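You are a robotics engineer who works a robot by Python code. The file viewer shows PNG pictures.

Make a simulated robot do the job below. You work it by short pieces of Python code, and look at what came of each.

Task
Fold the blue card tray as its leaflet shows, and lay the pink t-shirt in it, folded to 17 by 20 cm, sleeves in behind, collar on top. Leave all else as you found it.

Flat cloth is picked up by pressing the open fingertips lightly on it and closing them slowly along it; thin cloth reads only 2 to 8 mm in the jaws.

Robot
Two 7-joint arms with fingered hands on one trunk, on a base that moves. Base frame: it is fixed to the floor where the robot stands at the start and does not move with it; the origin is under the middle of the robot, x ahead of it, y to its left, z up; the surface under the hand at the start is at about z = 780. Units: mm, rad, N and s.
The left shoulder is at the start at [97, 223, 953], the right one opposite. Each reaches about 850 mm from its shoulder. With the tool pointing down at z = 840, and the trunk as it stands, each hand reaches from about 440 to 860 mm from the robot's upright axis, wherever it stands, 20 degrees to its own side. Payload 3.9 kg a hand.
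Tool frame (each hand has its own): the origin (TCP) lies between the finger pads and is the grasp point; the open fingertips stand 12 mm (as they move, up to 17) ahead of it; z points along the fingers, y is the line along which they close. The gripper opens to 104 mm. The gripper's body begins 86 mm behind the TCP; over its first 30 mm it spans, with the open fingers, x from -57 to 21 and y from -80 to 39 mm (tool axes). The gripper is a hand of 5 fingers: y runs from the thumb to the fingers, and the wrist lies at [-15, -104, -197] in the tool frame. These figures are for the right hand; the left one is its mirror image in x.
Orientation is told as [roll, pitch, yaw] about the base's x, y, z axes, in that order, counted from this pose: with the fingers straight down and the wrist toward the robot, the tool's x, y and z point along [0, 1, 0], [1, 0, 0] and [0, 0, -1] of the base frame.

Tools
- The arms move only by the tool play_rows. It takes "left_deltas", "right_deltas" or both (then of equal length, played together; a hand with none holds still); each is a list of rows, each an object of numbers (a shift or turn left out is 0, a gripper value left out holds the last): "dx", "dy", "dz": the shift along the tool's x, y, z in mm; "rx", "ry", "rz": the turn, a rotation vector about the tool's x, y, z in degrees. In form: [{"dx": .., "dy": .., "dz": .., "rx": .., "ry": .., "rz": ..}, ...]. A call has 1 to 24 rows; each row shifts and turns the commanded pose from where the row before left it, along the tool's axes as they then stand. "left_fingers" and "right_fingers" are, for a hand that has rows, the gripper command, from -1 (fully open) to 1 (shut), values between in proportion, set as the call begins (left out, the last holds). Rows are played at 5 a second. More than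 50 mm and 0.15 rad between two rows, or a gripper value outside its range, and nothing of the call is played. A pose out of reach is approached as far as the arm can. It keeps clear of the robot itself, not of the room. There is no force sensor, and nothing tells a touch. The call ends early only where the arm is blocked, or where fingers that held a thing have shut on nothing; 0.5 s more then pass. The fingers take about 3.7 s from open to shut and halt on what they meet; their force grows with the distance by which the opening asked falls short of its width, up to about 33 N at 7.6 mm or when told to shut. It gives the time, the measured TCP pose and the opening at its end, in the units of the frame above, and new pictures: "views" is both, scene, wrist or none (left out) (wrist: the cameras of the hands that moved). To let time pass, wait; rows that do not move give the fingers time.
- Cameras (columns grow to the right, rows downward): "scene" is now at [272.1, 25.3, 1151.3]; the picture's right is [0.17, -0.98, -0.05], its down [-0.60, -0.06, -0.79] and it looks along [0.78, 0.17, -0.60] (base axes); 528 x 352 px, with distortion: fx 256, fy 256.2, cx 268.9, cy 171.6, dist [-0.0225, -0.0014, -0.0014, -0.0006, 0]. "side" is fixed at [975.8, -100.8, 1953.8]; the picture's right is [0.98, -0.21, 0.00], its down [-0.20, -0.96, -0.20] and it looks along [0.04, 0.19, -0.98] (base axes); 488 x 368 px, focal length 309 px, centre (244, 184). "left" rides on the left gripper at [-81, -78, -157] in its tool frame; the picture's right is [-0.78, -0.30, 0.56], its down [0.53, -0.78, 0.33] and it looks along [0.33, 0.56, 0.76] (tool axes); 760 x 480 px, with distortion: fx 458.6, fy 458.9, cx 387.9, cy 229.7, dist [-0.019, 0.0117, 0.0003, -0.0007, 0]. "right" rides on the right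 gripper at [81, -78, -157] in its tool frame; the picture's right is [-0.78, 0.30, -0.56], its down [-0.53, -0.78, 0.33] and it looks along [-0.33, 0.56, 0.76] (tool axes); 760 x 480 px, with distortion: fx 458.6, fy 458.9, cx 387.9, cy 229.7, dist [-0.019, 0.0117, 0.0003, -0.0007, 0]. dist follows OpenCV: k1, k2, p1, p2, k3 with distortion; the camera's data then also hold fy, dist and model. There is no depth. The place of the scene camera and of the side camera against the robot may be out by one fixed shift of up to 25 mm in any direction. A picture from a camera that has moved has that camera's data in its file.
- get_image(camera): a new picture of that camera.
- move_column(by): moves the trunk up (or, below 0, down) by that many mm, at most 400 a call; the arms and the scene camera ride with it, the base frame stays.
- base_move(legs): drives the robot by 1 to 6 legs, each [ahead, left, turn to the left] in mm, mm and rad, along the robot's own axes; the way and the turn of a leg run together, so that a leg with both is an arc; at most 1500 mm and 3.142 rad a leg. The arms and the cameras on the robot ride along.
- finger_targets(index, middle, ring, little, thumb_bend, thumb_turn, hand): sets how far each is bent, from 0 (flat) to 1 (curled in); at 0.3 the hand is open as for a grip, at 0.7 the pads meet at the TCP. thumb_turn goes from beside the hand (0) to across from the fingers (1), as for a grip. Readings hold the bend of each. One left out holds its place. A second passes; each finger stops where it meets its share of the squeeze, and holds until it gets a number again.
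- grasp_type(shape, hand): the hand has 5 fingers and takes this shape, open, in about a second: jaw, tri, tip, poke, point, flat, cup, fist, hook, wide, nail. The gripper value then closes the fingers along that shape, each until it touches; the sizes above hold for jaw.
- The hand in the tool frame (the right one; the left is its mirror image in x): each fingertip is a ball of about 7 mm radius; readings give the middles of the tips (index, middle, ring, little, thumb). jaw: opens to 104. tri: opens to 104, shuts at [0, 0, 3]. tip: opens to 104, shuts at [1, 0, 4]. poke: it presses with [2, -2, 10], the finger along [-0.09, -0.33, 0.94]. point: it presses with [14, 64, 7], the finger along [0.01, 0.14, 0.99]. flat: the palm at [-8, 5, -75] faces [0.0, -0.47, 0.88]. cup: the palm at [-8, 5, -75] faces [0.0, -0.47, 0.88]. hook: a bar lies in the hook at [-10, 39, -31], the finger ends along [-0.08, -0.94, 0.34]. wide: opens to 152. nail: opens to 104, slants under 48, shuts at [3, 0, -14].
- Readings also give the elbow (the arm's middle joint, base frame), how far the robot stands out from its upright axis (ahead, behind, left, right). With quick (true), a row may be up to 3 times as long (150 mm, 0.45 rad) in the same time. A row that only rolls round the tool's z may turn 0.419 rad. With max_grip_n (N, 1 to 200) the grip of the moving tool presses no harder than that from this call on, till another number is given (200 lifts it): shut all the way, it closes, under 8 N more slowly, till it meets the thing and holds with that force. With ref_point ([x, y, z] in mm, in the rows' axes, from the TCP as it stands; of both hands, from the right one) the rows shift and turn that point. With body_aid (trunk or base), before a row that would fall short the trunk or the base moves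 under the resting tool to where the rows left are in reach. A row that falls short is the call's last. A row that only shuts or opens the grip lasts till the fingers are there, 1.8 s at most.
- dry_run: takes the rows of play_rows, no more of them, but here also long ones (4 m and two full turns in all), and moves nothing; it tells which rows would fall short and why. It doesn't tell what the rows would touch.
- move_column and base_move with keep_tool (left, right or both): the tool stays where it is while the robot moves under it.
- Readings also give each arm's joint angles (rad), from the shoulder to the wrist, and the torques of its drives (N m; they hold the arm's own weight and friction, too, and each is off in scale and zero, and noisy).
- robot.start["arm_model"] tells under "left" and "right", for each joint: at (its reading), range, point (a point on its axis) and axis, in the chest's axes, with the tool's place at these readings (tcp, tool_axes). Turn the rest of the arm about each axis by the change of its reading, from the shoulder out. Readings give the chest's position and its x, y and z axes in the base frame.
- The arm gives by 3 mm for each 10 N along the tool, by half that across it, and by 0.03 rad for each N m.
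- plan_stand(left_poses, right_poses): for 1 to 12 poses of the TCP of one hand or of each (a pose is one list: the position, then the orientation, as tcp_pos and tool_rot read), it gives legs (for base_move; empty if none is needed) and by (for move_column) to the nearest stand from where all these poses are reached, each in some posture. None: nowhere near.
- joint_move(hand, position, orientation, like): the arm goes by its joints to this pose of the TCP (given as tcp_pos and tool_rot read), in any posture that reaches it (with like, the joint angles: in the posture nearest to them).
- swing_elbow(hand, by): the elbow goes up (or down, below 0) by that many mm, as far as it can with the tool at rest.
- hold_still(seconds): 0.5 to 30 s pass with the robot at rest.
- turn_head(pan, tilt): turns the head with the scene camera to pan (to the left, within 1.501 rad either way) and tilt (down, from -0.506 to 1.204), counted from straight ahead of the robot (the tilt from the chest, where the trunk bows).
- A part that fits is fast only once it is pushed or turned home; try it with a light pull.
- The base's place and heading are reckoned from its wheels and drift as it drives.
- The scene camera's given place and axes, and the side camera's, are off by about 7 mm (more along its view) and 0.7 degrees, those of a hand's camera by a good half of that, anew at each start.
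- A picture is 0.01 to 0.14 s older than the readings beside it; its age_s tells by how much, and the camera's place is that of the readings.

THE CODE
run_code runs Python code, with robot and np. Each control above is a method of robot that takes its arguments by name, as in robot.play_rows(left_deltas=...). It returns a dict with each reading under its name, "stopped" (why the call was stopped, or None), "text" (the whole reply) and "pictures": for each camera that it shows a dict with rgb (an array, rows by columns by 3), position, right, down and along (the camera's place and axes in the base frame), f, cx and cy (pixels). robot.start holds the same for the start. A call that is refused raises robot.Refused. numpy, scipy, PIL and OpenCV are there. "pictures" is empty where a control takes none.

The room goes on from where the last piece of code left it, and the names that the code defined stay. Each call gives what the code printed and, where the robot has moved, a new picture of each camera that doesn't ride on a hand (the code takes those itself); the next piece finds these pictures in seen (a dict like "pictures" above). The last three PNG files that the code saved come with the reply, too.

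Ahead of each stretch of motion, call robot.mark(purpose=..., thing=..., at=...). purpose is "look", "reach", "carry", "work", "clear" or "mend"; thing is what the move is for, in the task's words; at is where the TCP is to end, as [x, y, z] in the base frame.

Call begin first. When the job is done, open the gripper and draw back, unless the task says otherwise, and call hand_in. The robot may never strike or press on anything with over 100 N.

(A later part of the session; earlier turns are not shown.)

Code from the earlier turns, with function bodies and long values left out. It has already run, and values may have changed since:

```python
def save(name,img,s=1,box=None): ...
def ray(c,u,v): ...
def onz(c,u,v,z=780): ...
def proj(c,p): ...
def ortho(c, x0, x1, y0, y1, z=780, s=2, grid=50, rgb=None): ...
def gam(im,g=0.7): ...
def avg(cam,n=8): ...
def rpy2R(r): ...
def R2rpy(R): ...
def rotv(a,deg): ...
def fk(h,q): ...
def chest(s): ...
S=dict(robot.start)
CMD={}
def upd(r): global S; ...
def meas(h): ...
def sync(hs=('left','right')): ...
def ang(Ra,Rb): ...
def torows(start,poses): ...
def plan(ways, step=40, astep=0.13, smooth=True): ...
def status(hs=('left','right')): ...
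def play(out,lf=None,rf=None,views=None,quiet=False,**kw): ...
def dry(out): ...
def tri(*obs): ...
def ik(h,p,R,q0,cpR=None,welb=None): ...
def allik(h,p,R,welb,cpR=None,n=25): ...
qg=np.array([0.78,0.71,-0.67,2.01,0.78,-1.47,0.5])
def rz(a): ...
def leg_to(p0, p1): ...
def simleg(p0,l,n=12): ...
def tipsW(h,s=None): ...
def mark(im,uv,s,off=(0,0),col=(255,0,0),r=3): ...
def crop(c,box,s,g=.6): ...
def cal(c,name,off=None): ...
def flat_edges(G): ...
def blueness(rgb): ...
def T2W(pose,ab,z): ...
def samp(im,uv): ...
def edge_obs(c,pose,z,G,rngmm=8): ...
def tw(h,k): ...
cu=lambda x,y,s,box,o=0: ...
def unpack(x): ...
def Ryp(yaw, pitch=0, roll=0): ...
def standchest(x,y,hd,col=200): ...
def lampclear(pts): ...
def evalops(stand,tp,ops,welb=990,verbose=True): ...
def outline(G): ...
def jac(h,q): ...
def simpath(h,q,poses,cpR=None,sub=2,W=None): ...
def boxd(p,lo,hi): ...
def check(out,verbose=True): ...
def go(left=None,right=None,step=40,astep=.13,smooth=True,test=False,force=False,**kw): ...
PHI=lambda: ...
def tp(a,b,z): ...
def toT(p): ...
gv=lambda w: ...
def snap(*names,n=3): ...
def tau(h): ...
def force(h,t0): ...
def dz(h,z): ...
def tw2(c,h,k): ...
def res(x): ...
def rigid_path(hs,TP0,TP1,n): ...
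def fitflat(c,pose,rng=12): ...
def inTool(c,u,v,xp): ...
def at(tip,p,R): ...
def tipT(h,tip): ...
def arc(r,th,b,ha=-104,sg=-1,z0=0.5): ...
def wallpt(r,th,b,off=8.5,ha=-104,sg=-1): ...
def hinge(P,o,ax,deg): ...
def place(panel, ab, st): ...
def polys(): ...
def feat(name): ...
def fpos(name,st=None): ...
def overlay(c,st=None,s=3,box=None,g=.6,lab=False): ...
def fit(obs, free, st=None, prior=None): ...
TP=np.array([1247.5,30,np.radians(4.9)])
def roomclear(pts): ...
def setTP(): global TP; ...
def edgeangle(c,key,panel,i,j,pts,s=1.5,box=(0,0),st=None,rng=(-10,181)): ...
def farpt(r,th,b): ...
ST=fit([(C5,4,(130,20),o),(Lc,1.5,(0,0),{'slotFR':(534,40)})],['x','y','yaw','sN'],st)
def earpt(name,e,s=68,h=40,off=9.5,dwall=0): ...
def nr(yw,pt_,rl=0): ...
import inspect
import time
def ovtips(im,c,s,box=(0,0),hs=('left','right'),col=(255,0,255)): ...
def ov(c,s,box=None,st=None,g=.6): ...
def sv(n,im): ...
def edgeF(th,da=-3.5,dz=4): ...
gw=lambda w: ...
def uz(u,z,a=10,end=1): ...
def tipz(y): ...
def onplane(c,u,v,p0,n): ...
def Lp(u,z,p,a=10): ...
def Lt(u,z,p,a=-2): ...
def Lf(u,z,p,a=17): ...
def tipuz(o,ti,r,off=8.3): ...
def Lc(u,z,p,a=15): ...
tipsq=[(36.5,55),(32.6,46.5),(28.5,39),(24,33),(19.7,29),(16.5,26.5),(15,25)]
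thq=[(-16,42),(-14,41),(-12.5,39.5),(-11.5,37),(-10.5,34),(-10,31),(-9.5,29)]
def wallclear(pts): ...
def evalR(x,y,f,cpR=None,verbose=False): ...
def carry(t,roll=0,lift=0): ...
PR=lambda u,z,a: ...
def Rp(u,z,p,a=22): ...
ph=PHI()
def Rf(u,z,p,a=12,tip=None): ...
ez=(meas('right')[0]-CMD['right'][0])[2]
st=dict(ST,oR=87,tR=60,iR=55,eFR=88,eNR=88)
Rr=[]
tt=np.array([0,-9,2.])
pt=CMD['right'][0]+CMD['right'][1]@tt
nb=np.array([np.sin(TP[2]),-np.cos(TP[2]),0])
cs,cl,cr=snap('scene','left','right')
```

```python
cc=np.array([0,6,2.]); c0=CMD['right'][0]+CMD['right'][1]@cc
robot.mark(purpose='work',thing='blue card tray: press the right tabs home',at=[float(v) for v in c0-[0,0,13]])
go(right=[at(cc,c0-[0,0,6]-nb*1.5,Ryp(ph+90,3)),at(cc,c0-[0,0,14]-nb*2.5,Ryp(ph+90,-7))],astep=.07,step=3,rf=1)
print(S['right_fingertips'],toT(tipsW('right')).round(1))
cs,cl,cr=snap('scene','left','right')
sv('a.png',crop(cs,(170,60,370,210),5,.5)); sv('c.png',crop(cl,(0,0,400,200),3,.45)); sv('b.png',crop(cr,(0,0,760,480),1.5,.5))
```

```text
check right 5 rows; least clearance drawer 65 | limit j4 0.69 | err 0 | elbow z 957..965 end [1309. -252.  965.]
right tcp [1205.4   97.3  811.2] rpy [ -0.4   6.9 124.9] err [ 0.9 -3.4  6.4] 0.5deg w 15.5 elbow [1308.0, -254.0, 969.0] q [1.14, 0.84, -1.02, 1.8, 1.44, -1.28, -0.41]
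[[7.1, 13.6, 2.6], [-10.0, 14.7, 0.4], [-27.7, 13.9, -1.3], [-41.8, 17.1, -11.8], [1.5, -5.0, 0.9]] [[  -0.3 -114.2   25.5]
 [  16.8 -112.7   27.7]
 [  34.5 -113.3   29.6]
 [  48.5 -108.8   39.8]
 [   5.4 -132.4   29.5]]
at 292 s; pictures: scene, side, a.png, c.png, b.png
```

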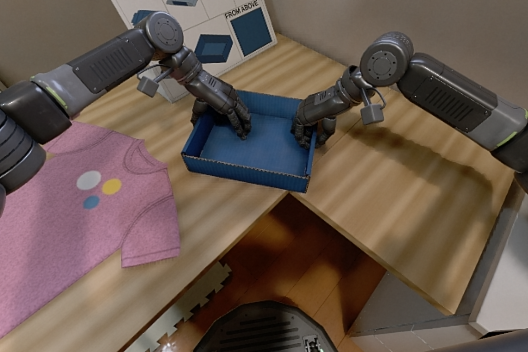

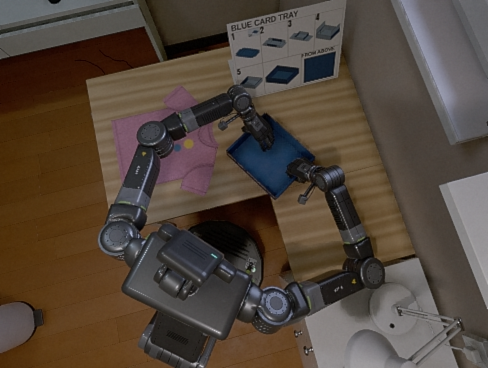

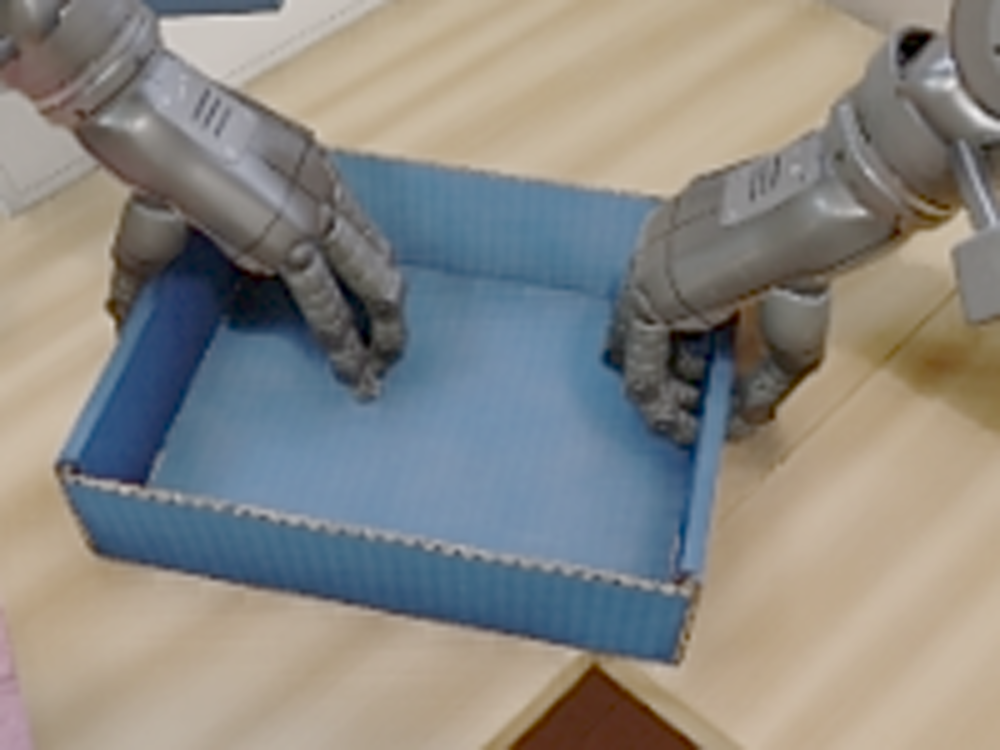

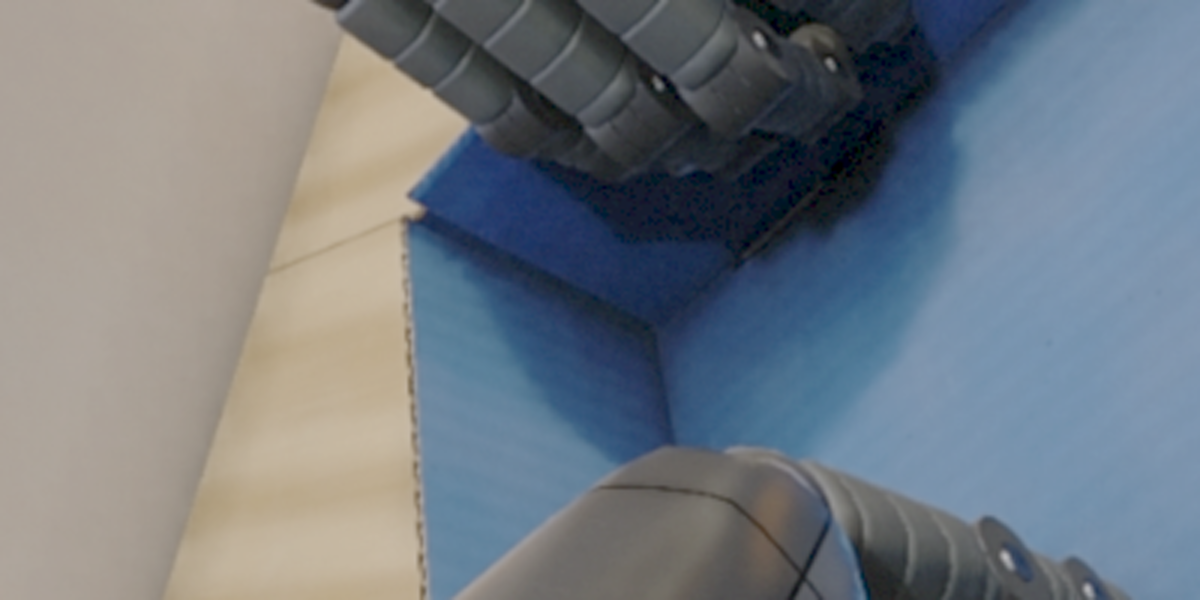

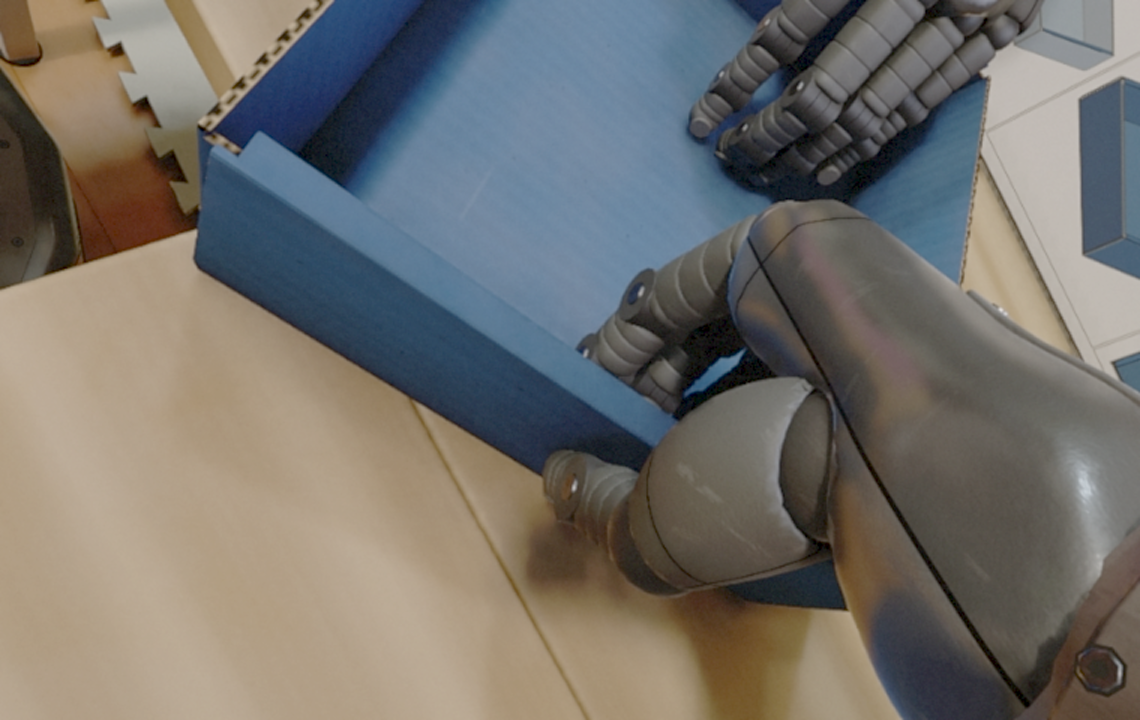

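```python
import time
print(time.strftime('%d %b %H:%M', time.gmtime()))
status()
cs=snap('scene','left','right','side')
sv('a_scene',cs[0]['rgb']); sv('a_right',cs[2]['rgb']); sv('a_left',cs[1]['rgb'])
import inspect
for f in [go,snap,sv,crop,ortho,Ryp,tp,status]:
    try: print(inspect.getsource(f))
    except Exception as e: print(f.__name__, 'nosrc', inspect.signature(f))
```

```text
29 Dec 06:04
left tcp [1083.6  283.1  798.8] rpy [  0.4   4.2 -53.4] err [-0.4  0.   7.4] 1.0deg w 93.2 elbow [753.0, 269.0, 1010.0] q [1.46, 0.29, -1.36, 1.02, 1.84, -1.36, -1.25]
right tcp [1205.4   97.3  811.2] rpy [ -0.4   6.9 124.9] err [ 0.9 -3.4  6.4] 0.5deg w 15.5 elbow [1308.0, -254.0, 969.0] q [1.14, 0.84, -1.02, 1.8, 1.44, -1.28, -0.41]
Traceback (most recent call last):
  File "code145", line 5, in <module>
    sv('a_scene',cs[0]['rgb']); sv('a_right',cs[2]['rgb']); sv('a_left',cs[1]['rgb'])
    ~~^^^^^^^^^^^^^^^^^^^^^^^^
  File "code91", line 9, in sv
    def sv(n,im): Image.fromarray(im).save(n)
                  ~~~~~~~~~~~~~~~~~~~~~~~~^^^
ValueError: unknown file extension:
at 296 s; pictures: none, as the robot has not moved
```

```python
sv('a_scene.png',cs[0]['rgb']); sv('a_right.png',cs[2]['rgb']); sv('a_left.png',cs[1]['rgb'])
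```

```text
at 296 s; pictures: a_scene.png, a_right.png, a_left.png
```

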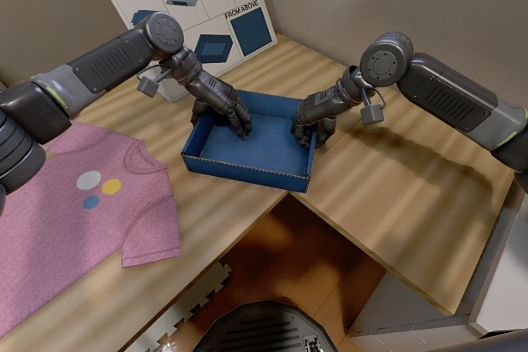

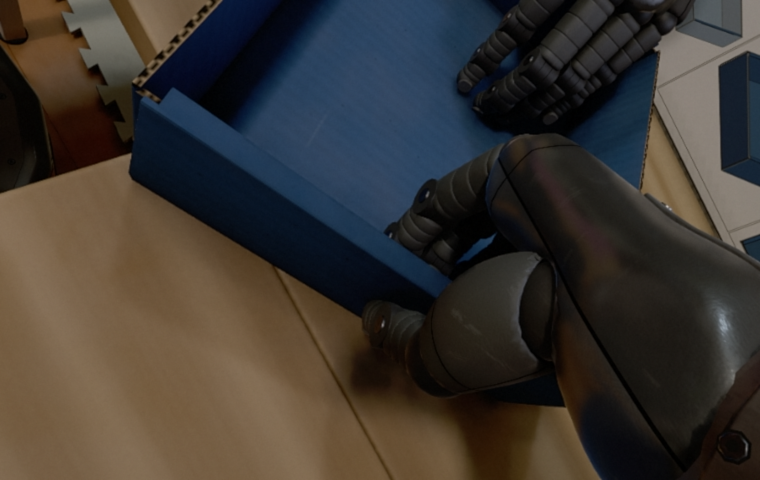

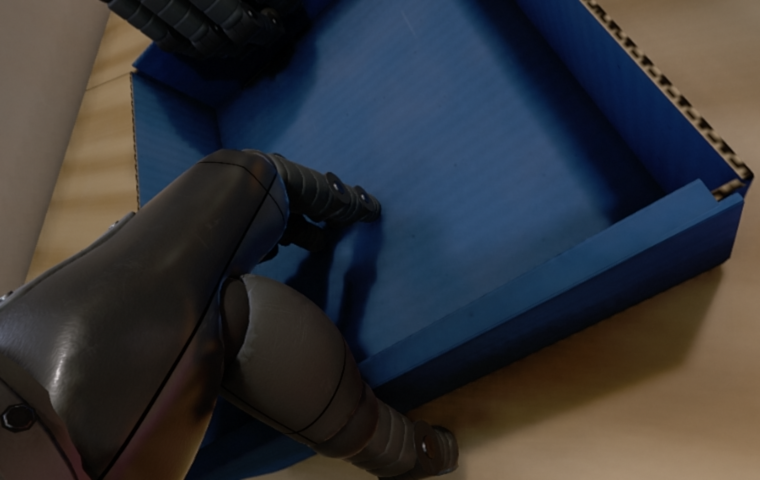

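```python
print(CMD['right'][0].round(1) if isinstance(CMD['right'],(tuple,list)) else CMD['right'])
pR,RR=meas('right')
robot.mark(purpose='clear',thing='blue card tray, right end wall',at=[float(v) for v in pR+[0,0,4]])
r=go(right=[(pR+[0,0,0],None),(pR+[0,0,2],None),(pR+[0,0,3],None),(pR+[0,0,4],None)],rf=gv(56),step=10)
cs=snap('scene','left','right')
status()
sv('a_right.png',cs[2]['rgb']); sv('a_left.png',gam(cs[1]['rgb'],0.6)); sv('a_scene.png',crop(cs[0],(160,70,360,220),4))
```

```text
[1204.5  100.7  804.8]
 check right 4 rows; least clearance drawer 78 | limit j6 0.72 | err 0 | elbow z 967..969 end [1308. -254.  969.]
right tcp [1204.9   95.6  813.6] rpy [ -0.1   7.3 125.1] err [-0.5 -1.7 -1.6] 0.5deg w 54.8 elbow [1308.0, -255.0, 970.0] q [1.14, 0.85, -1.01, 1.82, 1.44, -1.29, -0.4]
left tcp [1084.8  281.3  798.9] rpy [  0.3   3.9 -53.8] err [ 0.8 -1.8  7.5] 1.1deg w 90.8 elbow [753.0, 270.0, 1010.0] q [1.46, 0.29, -1.36, 1.03, 1.84, -1.36, -1.25]
right tcp [1204.9   95.6  813.6] rpy [ -0.1   7.3 125.1] err [-0.5 -1.7 -1.6] 0.5deg w 54.8 elbow [1308.0, -255.0, 970.0] q [1.14, 0.85, -1.01, 1.82, 1.44, -1.29, -0.4]
at 299 s; pictures: scene, side, a_right.png, a_left.png, a_scene.png
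```

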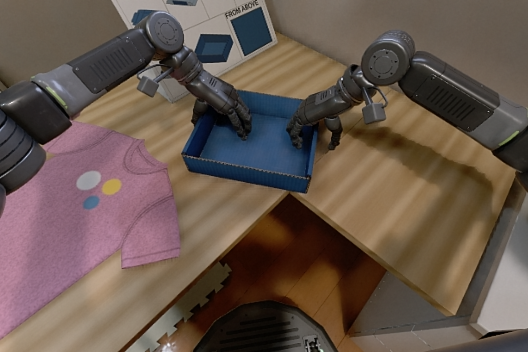

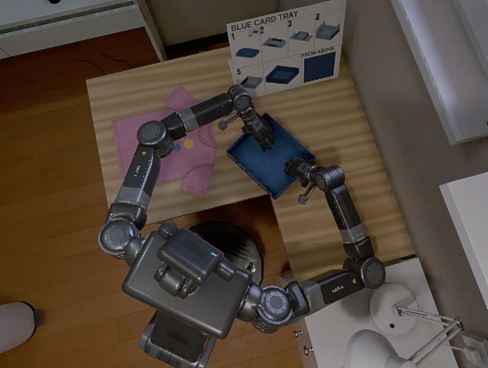

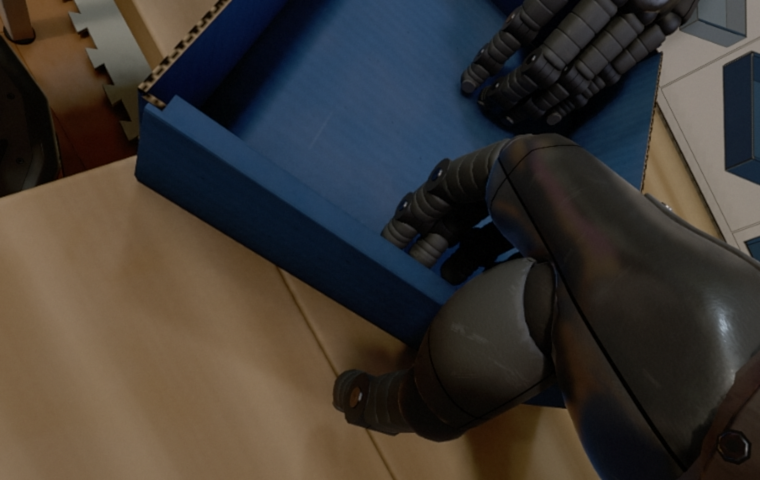

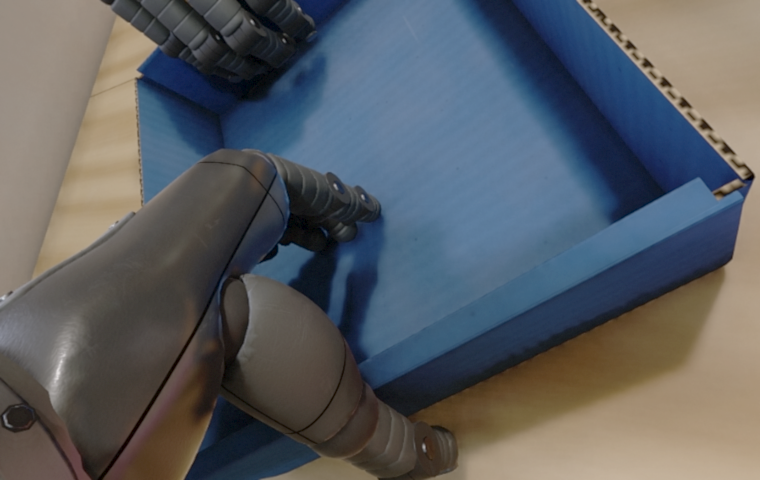

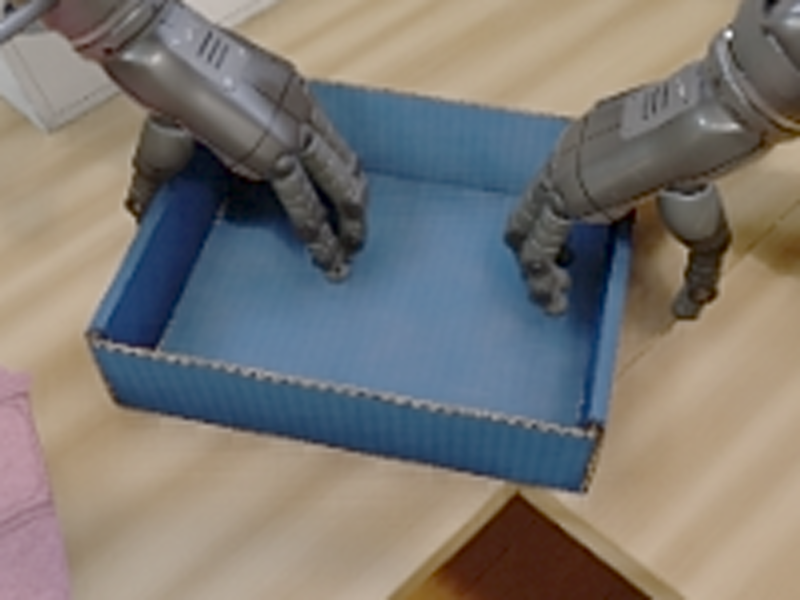

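```python
pL,RL=meas('left'); pR,RR=meas('right')
robot.mark(purpose='clear',thing='blue card tray',at=[float(v) for v in pR+[0,0,85]])
r=go(left=[(pL+[0,0,15],None),(pL+[0,0,100],None)],right=[(pR+[0,0,12],None),(pR+[0,0,85],None)],lf=gv(80),step=30)
cs=snap('scene','left','right','side',n=5)
sv('a_right.png',gam(cs[2]['rgb'],0.55)); sv('a_left.png',gam(cs[1]['rgb'],0.55)); sv('a_scene.png',crop(cs[0],(160,70,360,220),4))
```

```text
check left 4 rows; least clearance leaflet 141 | limit j6 0.51 | err 0 | elbow z 1019..1061 end [ 758.  273. 1061.]
 check right 4 rows; least clearance lamp 78 | limit j6 0.56 | err 0 | elbow z 973..1001 end [1317. -240. 1001.]
left tcp [1085.3  280.3  898.5] rpy [ -0.1   5.7 -53.7] err [ 0.5 -1.  -0.4] 0.7deg w 79.2 elbow [757.0, 276.0, 1062.0] q [1.62, 0.3, -1.32, 1.07, 1.88, -1.5, -1.12]
right tcp [1204.2   94.7  896.9] rpy [ -0.1   7.3 125.1] err [-0.7 -0.9 -1.7] 0.5deg w 56.8 elbow [1316.0, -241.0, 1001.0] q [1.29, 0.84, -0.94, 1.84, 1.55, -1.45, -0.32]
at 300 s; pictures: scene, side, a_right.png, a_left.png, a_scene.png
```

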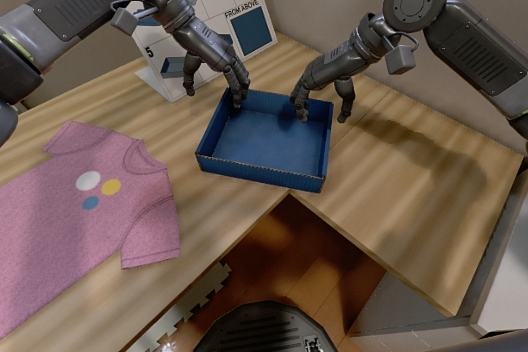

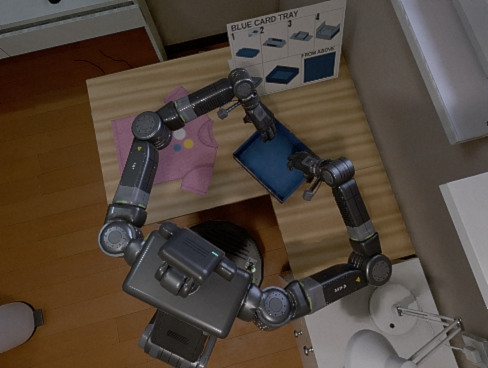

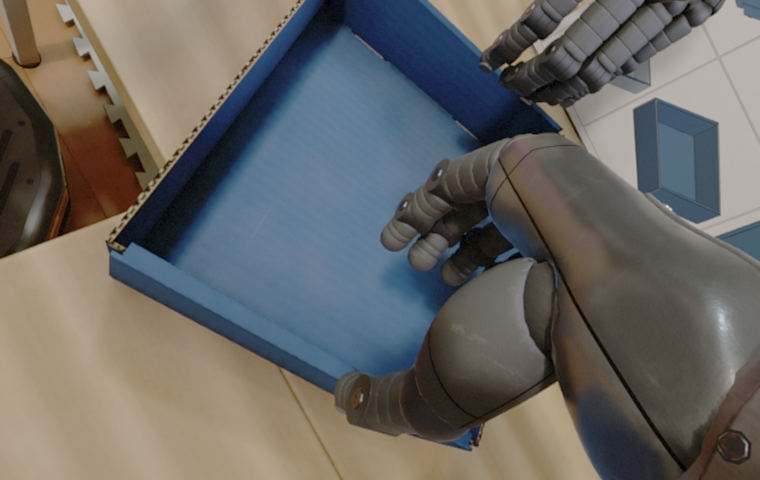

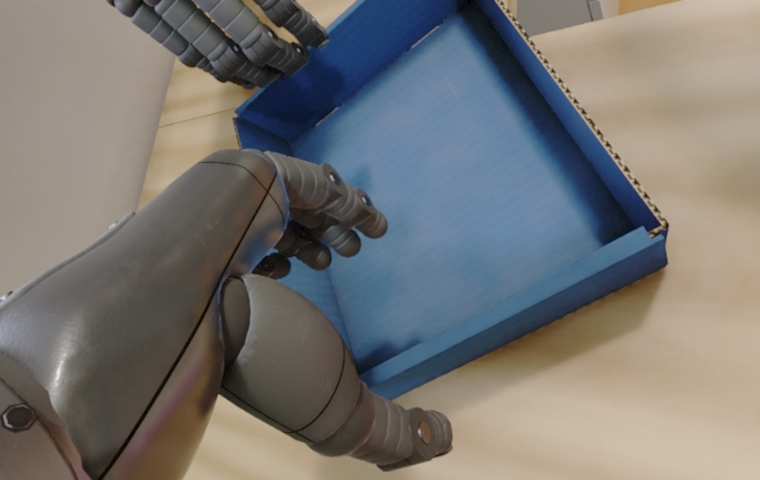

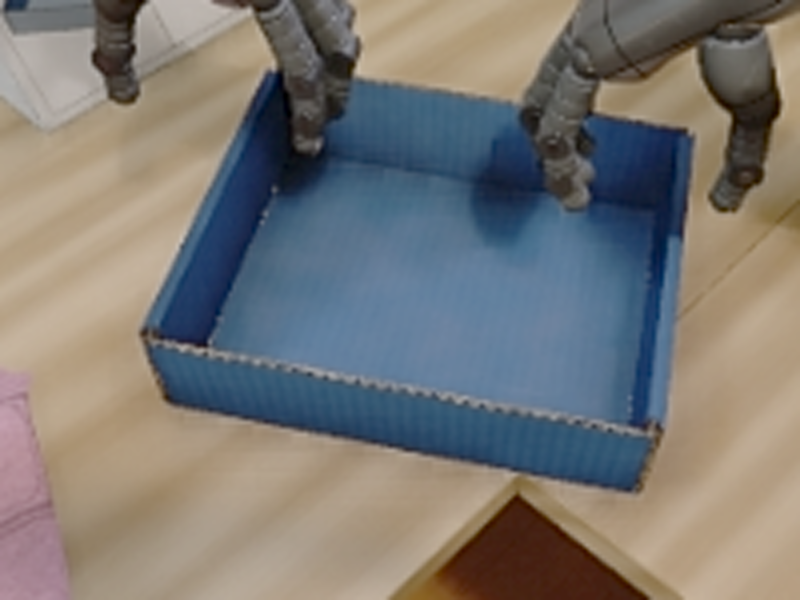

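```python
sv('a_left.png',crop(cs[1],(280,0,480,150),5,0.5)); sv('a_right.png',crop(cs[2],(320,0,520,150),5,0.5))
print(ST); print(TP)
import inspect
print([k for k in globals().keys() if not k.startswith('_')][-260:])
```

```text
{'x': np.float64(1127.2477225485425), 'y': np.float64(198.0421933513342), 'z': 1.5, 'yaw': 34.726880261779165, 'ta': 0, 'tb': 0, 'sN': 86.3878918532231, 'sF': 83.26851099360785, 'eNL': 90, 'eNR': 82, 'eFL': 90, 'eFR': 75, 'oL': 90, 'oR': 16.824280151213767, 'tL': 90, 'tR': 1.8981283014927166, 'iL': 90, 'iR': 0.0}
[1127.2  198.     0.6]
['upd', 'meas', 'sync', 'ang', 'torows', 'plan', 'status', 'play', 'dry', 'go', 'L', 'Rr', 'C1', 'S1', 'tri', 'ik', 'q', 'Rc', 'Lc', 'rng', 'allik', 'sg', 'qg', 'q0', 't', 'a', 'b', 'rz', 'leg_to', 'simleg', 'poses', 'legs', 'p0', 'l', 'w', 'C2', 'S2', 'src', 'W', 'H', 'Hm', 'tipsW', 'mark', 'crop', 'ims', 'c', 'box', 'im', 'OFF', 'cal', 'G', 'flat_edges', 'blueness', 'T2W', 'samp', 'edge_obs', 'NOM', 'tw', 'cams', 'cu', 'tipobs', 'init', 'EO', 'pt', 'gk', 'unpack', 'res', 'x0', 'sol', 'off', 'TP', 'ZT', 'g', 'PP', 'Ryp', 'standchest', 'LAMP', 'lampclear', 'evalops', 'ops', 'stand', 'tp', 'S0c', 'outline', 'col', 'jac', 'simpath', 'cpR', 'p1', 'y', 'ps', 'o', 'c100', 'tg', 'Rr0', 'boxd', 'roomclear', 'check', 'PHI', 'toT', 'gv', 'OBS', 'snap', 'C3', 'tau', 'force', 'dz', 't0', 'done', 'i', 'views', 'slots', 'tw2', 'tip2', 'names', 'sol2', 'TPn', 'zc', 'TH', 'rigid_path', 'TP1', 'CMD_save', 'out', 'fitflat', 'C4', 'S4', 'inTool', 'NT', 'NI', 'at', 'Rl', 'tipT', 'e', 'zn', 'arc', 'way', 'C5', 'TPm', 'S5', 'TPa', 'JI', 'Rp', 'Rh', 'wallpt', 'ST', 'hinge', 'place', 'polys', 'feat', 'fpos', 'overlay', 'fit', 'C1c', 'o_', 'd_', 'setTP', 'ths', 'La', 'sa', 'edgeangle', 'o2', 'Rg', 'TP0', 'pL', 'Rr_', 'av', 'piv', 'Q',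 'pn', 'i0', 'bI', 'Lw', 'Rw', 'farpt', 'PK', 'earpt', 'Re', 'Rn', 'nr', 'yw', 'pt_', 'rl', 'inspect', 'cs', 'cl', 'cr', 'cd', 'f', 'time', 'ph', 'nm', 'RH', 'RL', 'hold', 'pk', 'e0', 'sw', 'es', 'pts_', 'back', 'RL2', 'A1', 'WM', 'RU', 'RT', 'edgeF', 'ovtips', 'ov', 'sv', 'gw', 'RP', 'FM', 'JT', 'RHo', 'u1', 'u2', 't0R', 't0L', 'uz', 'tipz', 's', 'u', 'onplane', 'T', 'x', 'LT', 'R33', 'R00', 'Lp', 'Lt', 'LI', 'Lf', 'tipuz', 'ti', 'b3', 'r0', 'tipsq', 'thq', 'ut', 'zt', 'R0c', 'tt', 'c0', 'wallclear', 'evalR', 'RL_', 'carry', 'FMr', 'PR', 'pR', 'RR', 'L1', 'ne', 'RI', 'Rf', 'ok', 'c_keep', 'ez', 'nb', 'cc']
at 300 s; pictures: a_left.png, a_right.png
```

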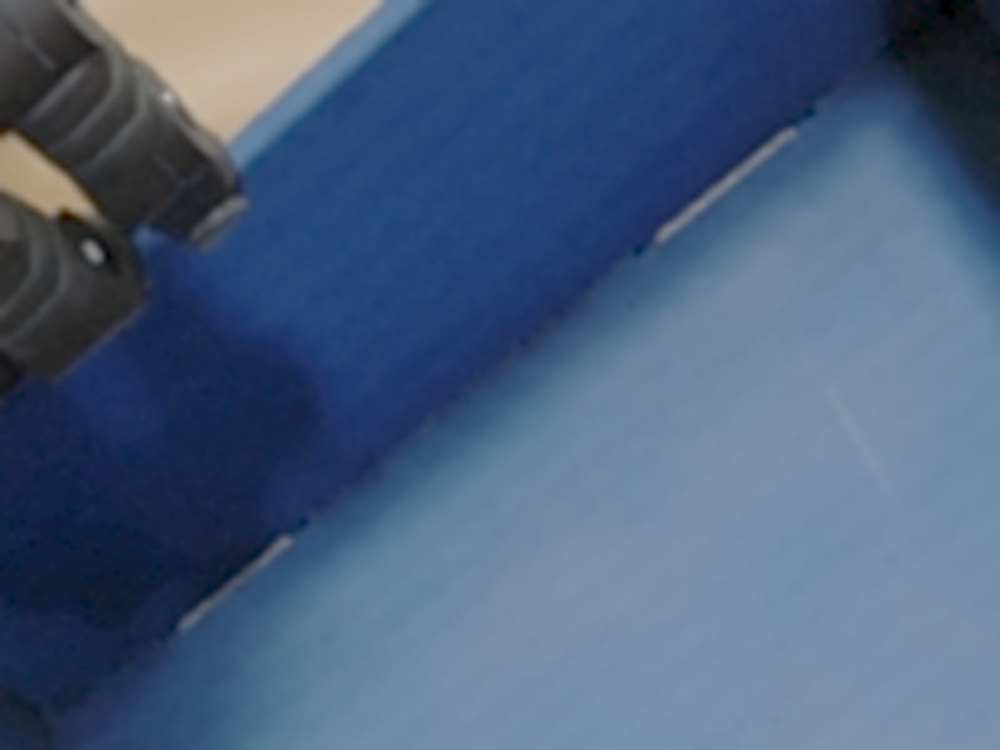

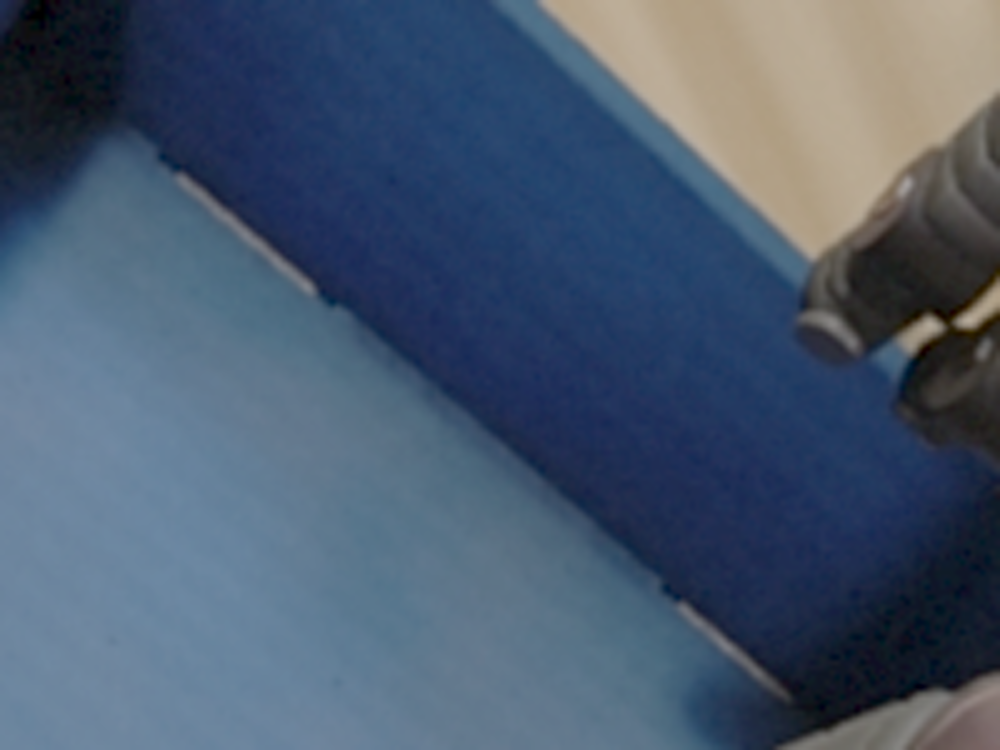

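```python
for k in ['eNR','eFR','oR','tR','iR','sN','sF']: ST[k]=90
sv('o1.png',ortho(cs[0],480,1330,0,720,z=782,s=1.4,grid=50))
sv('o2.png',ortho(cs[3],480,1330,0,720,z=782,s=1.4,grid=50))
sv('o3.png',crop(cs[0],(0,100,200,340),4,0.8))
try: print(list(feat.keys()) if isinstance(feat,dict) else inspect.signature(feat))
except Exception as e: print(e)
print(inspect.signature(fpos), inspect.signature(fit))
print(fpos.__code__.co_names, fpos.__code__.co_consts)
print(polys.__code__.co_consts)
```

```text
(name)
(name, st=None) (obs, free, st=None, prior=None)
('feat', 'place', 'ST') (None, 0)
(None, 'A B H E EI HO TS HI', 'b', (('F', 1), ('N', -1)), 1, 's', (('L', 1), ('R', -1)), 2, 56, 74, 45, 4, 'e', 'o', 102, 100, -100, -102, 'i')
at 300 s; pictures: o1.png, o2.png, o3.png
```

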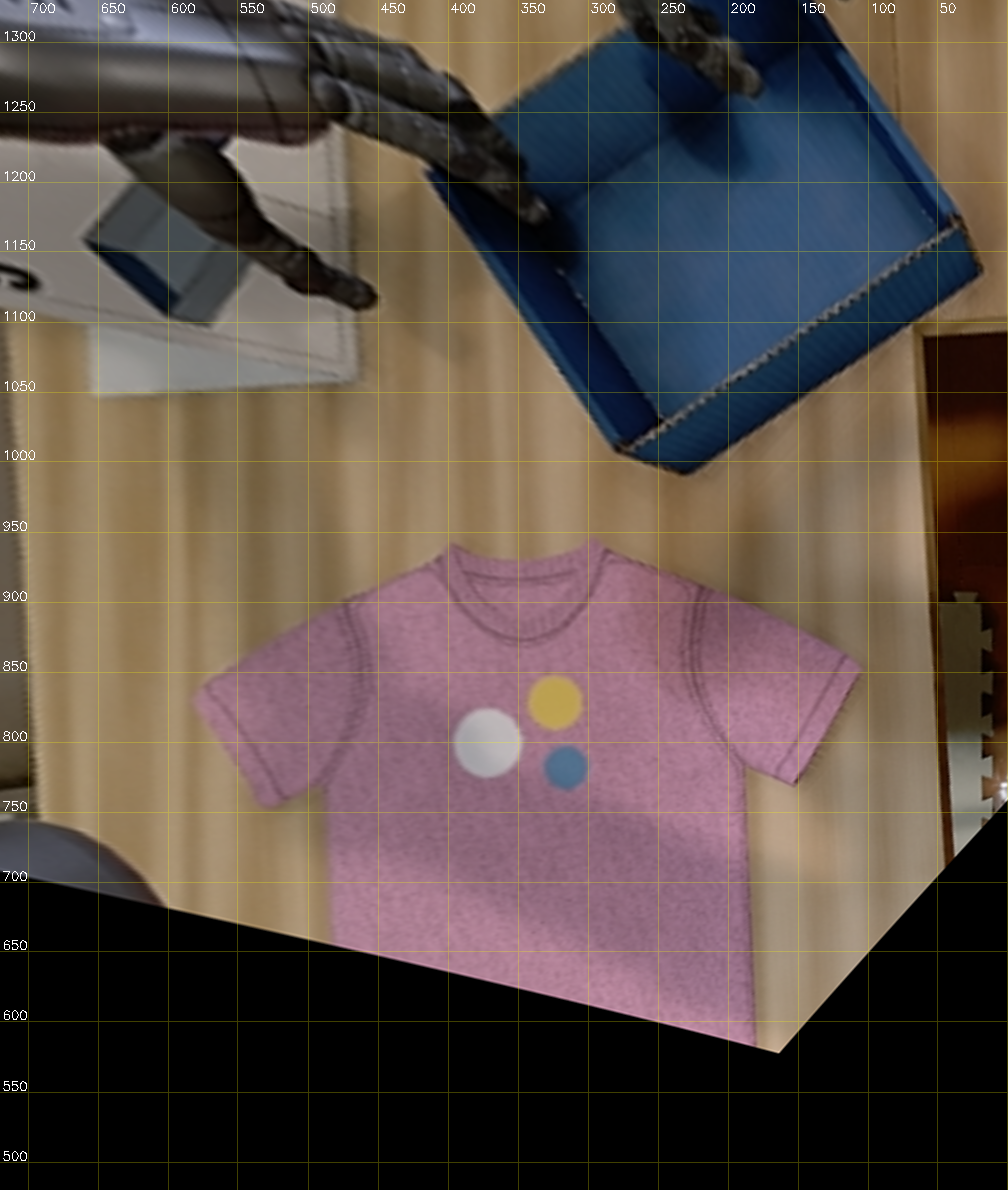

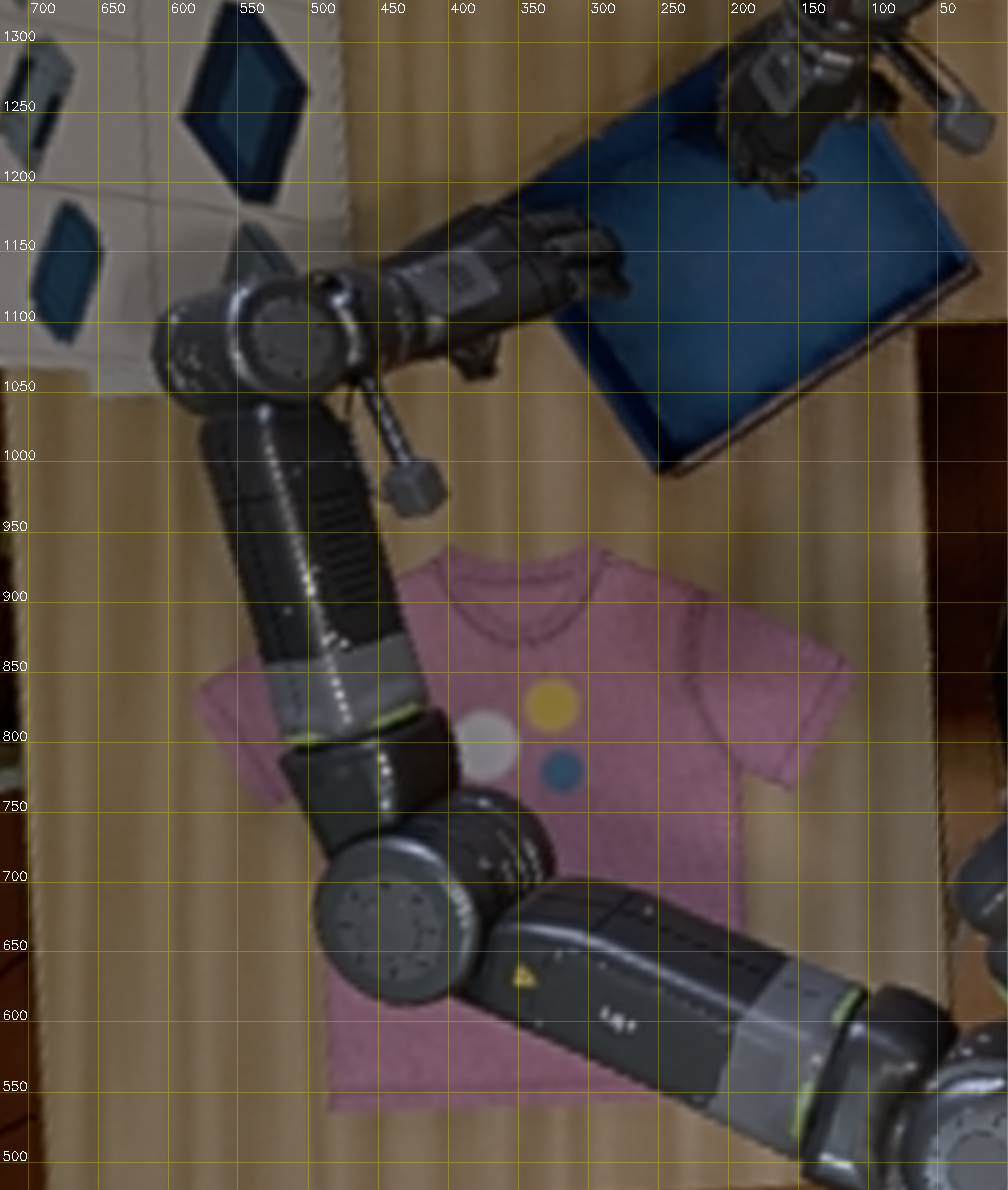

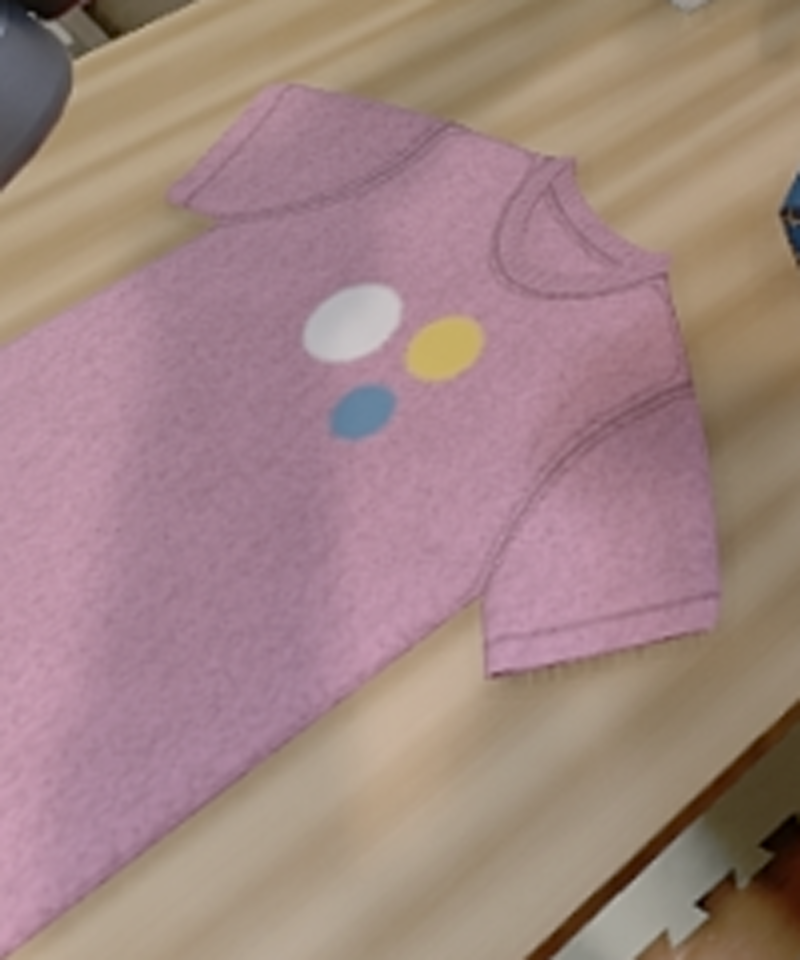

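```python
ST['x'],ST['y'],ST['yaw']=1148.6,184.3,35.1
setTP(); print(TP)
print(S.keys())
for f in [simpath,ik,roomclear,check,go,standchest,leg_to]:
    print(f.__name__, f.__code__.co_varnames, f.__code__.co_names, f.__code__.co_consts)
qL=np.array(S['left_joints']) if 'left_joints' in S else None
print({k:(v if k not in('text','pictures') else None) for k,v in S.items()})
```

```text
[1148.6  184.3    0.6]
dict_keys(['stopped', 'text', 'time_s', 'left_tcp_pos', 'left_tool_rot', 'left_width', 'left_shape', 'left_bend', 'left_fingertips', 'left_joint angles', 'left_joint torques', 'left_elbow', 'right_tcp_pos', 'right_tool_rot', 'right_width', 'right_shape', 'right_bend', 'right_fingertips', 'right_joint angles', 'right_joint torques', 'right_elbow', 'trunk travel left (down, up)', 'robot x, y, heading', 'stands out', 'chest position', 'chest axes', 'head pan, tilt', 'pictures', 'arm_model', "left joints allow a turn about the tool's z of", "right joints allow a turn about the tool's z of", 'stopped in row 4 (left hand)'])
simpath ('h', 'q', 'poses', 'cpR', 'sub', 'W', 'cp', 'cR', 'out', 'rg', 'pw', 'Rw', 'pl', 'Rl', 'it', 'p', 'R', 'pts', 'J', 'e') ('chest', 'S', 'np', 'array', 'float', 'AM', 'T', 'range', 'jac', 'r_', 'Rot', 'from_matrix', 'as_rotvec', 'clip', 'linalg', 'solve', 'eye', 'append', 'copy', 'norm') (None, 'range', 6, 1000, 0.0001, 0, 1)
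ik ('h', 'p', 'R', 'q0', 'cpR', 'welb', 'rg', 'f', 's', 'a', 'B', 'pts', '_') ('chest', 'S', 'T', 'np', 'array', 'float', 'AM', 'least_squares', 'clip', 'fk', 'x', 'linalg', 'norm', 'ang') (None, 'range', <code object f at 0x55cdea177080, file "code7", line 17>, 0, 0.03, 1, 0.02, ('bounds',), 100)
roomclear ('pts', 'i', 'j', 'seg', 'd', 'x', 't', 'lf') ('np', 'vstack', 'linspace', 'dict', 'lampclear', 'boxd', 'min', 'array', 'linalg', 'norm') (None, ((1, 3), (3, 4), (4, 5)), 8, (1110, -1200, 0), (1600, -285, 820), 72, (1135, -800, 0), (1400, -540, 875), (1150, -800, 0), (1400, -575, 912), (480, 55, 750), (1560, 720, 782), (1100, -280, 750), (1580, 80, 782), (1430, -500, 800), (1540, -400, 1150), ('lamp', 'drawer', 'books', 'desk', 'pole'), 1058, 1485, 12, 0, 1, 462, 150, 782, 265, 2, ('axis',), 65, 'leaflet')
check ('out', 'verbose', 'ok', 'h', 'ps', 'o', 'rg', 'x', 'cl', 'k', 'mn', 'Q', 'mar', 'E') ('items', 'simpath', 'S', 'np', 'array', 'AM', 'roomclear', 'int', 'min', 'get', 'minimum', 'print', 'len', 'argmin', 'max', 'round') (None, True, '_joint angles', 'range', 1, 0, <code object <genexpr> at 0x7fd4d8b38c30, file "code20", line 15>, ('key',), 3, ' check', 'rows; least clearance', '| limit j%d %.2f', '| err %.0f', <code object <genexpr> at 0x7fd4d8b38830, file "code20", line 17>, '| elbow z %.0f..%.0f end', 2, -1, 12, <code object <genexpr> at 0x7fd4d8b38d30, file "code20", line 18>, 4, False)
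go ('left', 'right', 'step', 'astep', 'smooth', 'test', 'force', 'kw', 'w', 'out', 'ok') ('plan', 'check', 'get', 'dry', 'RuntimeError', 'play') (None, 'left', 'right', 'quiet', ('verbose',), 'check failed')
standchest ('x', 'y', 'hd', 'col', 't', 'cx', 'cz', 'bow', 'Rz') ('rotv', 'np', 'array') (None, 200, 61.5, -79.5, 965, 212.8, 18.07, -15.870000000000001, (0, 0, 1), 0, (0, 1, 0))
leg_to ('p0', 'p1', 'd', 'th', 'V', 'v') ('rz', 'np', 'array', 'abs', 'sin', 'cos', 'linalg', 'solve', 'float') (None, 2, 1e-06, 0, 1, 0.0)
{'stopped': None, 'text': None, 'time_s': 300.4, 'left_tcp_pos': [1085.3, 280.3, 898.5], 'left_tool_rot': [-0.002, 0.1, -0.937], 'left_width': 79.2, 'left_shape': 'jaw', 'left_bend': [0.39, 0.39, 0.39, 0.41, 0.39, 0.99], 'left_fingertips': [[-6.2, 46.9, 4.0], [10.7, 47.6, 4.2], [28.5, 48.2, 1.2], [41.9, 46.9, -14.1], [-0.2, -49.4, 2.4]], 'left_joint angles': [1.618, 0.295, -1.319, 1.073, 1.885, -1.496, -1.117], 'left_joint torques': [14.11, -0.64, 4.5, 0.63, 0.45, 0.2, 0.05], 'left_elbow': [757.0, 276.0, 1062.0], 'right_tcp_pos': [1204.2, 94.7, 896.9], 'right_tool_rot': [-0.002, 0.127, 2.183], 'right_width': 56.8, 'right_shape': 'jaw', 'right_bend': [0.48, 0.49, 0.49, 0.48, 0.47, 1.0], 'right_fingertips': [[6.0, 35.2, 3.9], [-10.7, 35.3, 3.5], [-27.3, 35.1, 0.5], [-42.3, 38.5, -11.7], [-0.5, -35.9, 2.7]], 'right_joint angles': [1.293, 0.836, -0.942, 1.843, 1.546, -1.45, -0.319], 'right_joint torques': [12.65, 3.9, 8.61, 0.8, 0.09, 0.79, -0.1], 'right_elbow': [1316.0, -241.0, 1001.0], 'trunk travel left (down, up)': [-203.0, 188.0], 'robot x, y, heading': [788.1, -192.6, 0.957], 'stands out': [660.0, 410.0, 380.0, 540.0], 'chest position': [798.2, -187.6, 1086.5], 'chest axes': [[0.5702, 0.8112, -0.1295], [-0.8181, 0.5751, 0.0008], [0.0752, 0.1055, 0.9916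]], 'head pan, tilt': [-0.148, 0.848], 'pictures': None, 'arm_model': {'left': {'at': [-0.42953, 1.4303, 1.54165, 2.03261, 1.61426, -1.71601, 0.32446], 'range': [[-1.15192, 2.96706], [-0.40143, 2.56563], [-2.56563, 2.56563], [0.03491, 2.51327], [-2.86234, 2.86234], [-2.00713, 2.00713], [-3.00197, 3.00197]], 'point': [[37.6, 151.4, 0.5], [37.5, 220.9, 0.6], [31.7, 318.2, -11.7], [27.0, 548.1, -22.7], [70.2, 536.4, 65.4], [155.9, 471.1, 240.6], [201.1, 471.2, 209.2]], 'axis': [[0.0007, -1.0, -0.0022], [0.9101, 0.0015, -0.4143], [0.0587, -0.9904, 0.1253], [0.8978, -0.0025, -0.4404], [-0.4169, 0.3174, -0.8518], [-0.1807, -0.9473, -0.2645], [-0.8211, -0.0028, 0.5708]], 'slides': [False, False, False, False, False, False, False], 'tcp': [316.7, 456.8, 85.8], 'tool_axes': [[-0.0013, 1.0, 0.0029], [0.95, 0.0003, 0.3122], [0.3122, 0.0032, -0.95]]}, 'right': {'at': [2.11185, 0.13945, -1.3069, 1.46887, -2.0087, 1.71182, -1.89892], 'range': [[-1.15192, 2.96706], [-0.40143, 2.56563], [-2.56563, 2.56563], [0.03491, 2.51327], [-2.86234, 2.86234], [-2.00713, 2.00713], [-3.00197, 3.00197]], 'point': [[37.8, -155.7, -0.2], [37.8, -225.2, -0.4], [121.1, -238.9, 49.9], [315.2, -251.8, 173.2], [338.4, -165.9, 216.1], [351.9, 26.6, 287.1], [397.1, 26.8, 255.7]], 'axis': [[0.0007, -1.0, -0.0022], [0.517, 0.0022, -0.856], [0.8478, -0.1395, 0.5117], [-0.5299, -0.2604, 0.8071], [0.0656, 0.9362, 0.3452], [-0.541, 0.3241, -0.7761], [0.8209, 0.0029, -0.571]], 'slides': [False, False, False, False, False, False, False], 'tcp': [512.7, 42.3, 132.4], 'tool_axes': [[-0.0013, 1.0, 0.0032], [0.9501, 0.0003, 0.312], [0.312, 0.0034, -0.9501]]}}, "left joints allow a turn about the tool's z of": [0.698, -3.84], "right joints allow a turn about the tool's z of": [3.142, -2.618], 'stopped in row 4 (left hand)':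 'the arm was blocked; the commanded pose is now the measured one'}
at 300 s; pictures: none, as the robot has not moved
```

```python
o=simpath('left',np.array(S['left_joint angles']),[meas('left')])
print(len(o),[type(x) for x in o[0]],[np.shape(x) for x in o[0]]); print(o[0][1].round(0))
print(type(ik('left',*meas('left'),np.array(S['left_joint angles']))), ik('left',*meas('left'),np.array(S['left_joint angles'])))
print(roomclear(o[0][1]))
print(standchest(788.1,-192.6,54.8,110))
from scipy.spatial.transform import Rotation as Rot, Slerp
def dens(way,step=40):
    out=[way[0]]
    for (p0,R0),(p1,R1) in zip(way[:-1],way[1:]):
        p0=np.array(p0,float);p1=np.array(p1,float)
        rv=Rot.from_matrix(R0.T@R1).as_rotvec()
        n=int(max(1,np.ceil(np.linalg.norm(p1-p0)/step),np.ceil(np.linalg.norm(rv)/0.13)))
        for i in range(1,n+1): out.append((p0+(p1-p0)*i/n,R0@Rot.from_rotvec(rv*i/n).as_matrix()))
    return out
RG={h:np.array(robot.start['arm_model'][h]['range']) for h in('left','right')}
def evalway(h,way,cpR,q0=None):
    ps=dens(way)
    if q0 is None: q0=np.array(ik(h,np.array(ps[0][0],float),ps[0][1],np.array(qg),cpR)[0])
    o=simpath(h,q0,ps,cpR)
    Q=np.array([x[0] for x in o]); mar=np.minimum(Q-RG[h][:,0],RG[h][:,1]-Q)
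    cl=[roomclear(x[1]) for x in o]; k={n:min(c[n] for c in cl) for n in cl[0]}; n=min(k,key=k.get)
    j=np.unravel_index(mar.argmin(),mar.shape)
    return 'err %.0f lim j%d %.2f@%d/%d %s %.0f'%(max(x[2] for x in o),j[1]+1,mar.min(),j[0],len(o),n,k[n]),Q[-1]
print(qg)
```

```text
1 [<class 'numpy.ndarray'>, <class 'numpy.ndarray'>, <class 'numpy.float64'>] [(7,), (7, 3), ()]
[[ 696.  -70. 1082.]
 [ 639.  -30. 1082.]
 [ 670.   63. 1075.]
 [ 759.  275. 1061.]
 [ 849.  314. 1073.]
 [1048.  357. 1105.]
 [1065.  334. 1058.]]
<class 'tuple'> (array([ 1.6,  0.3, -1.3,  1.1,  1.9, -1.5, -1.1]), np.float64(1.6053805847839972e-05), array([[ 695.8,  -70. , 1082.2],
       [ 639. ,  -30. , 1082.4],
       [ 669.5,   63.1, 1074.7],
       [ 759.4,  274.6, 1061.1],
       [ 849.2,  314.2, 1072.8],
       [1047.7,  357.2, 1105.1],
       [1064.6,  334.1, 1058.1]]))
{'lamp': np.float64(561.841309273865), 'drawer': np.float64(524.4615906003684), 'books': np.float64(669.0720405163252), 'desk': np.float64(207.124955332132), 'pole': np.float64(776.2194729352938), 'leaflet': np.float64(185.88327427253685)}
(array([ 798.3, -178.1, 1082. ]), array([[ 0.6, -0.8,  0.1],
       [ 0.8,  0.6,  0.1],
       [-0.2,  0. ,  1. ]]))
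[ 0.8  0.7 -0.7  2.   0.8 -1.5  0.5]
at 300 s; pictures: none, as the robot has not moved
```

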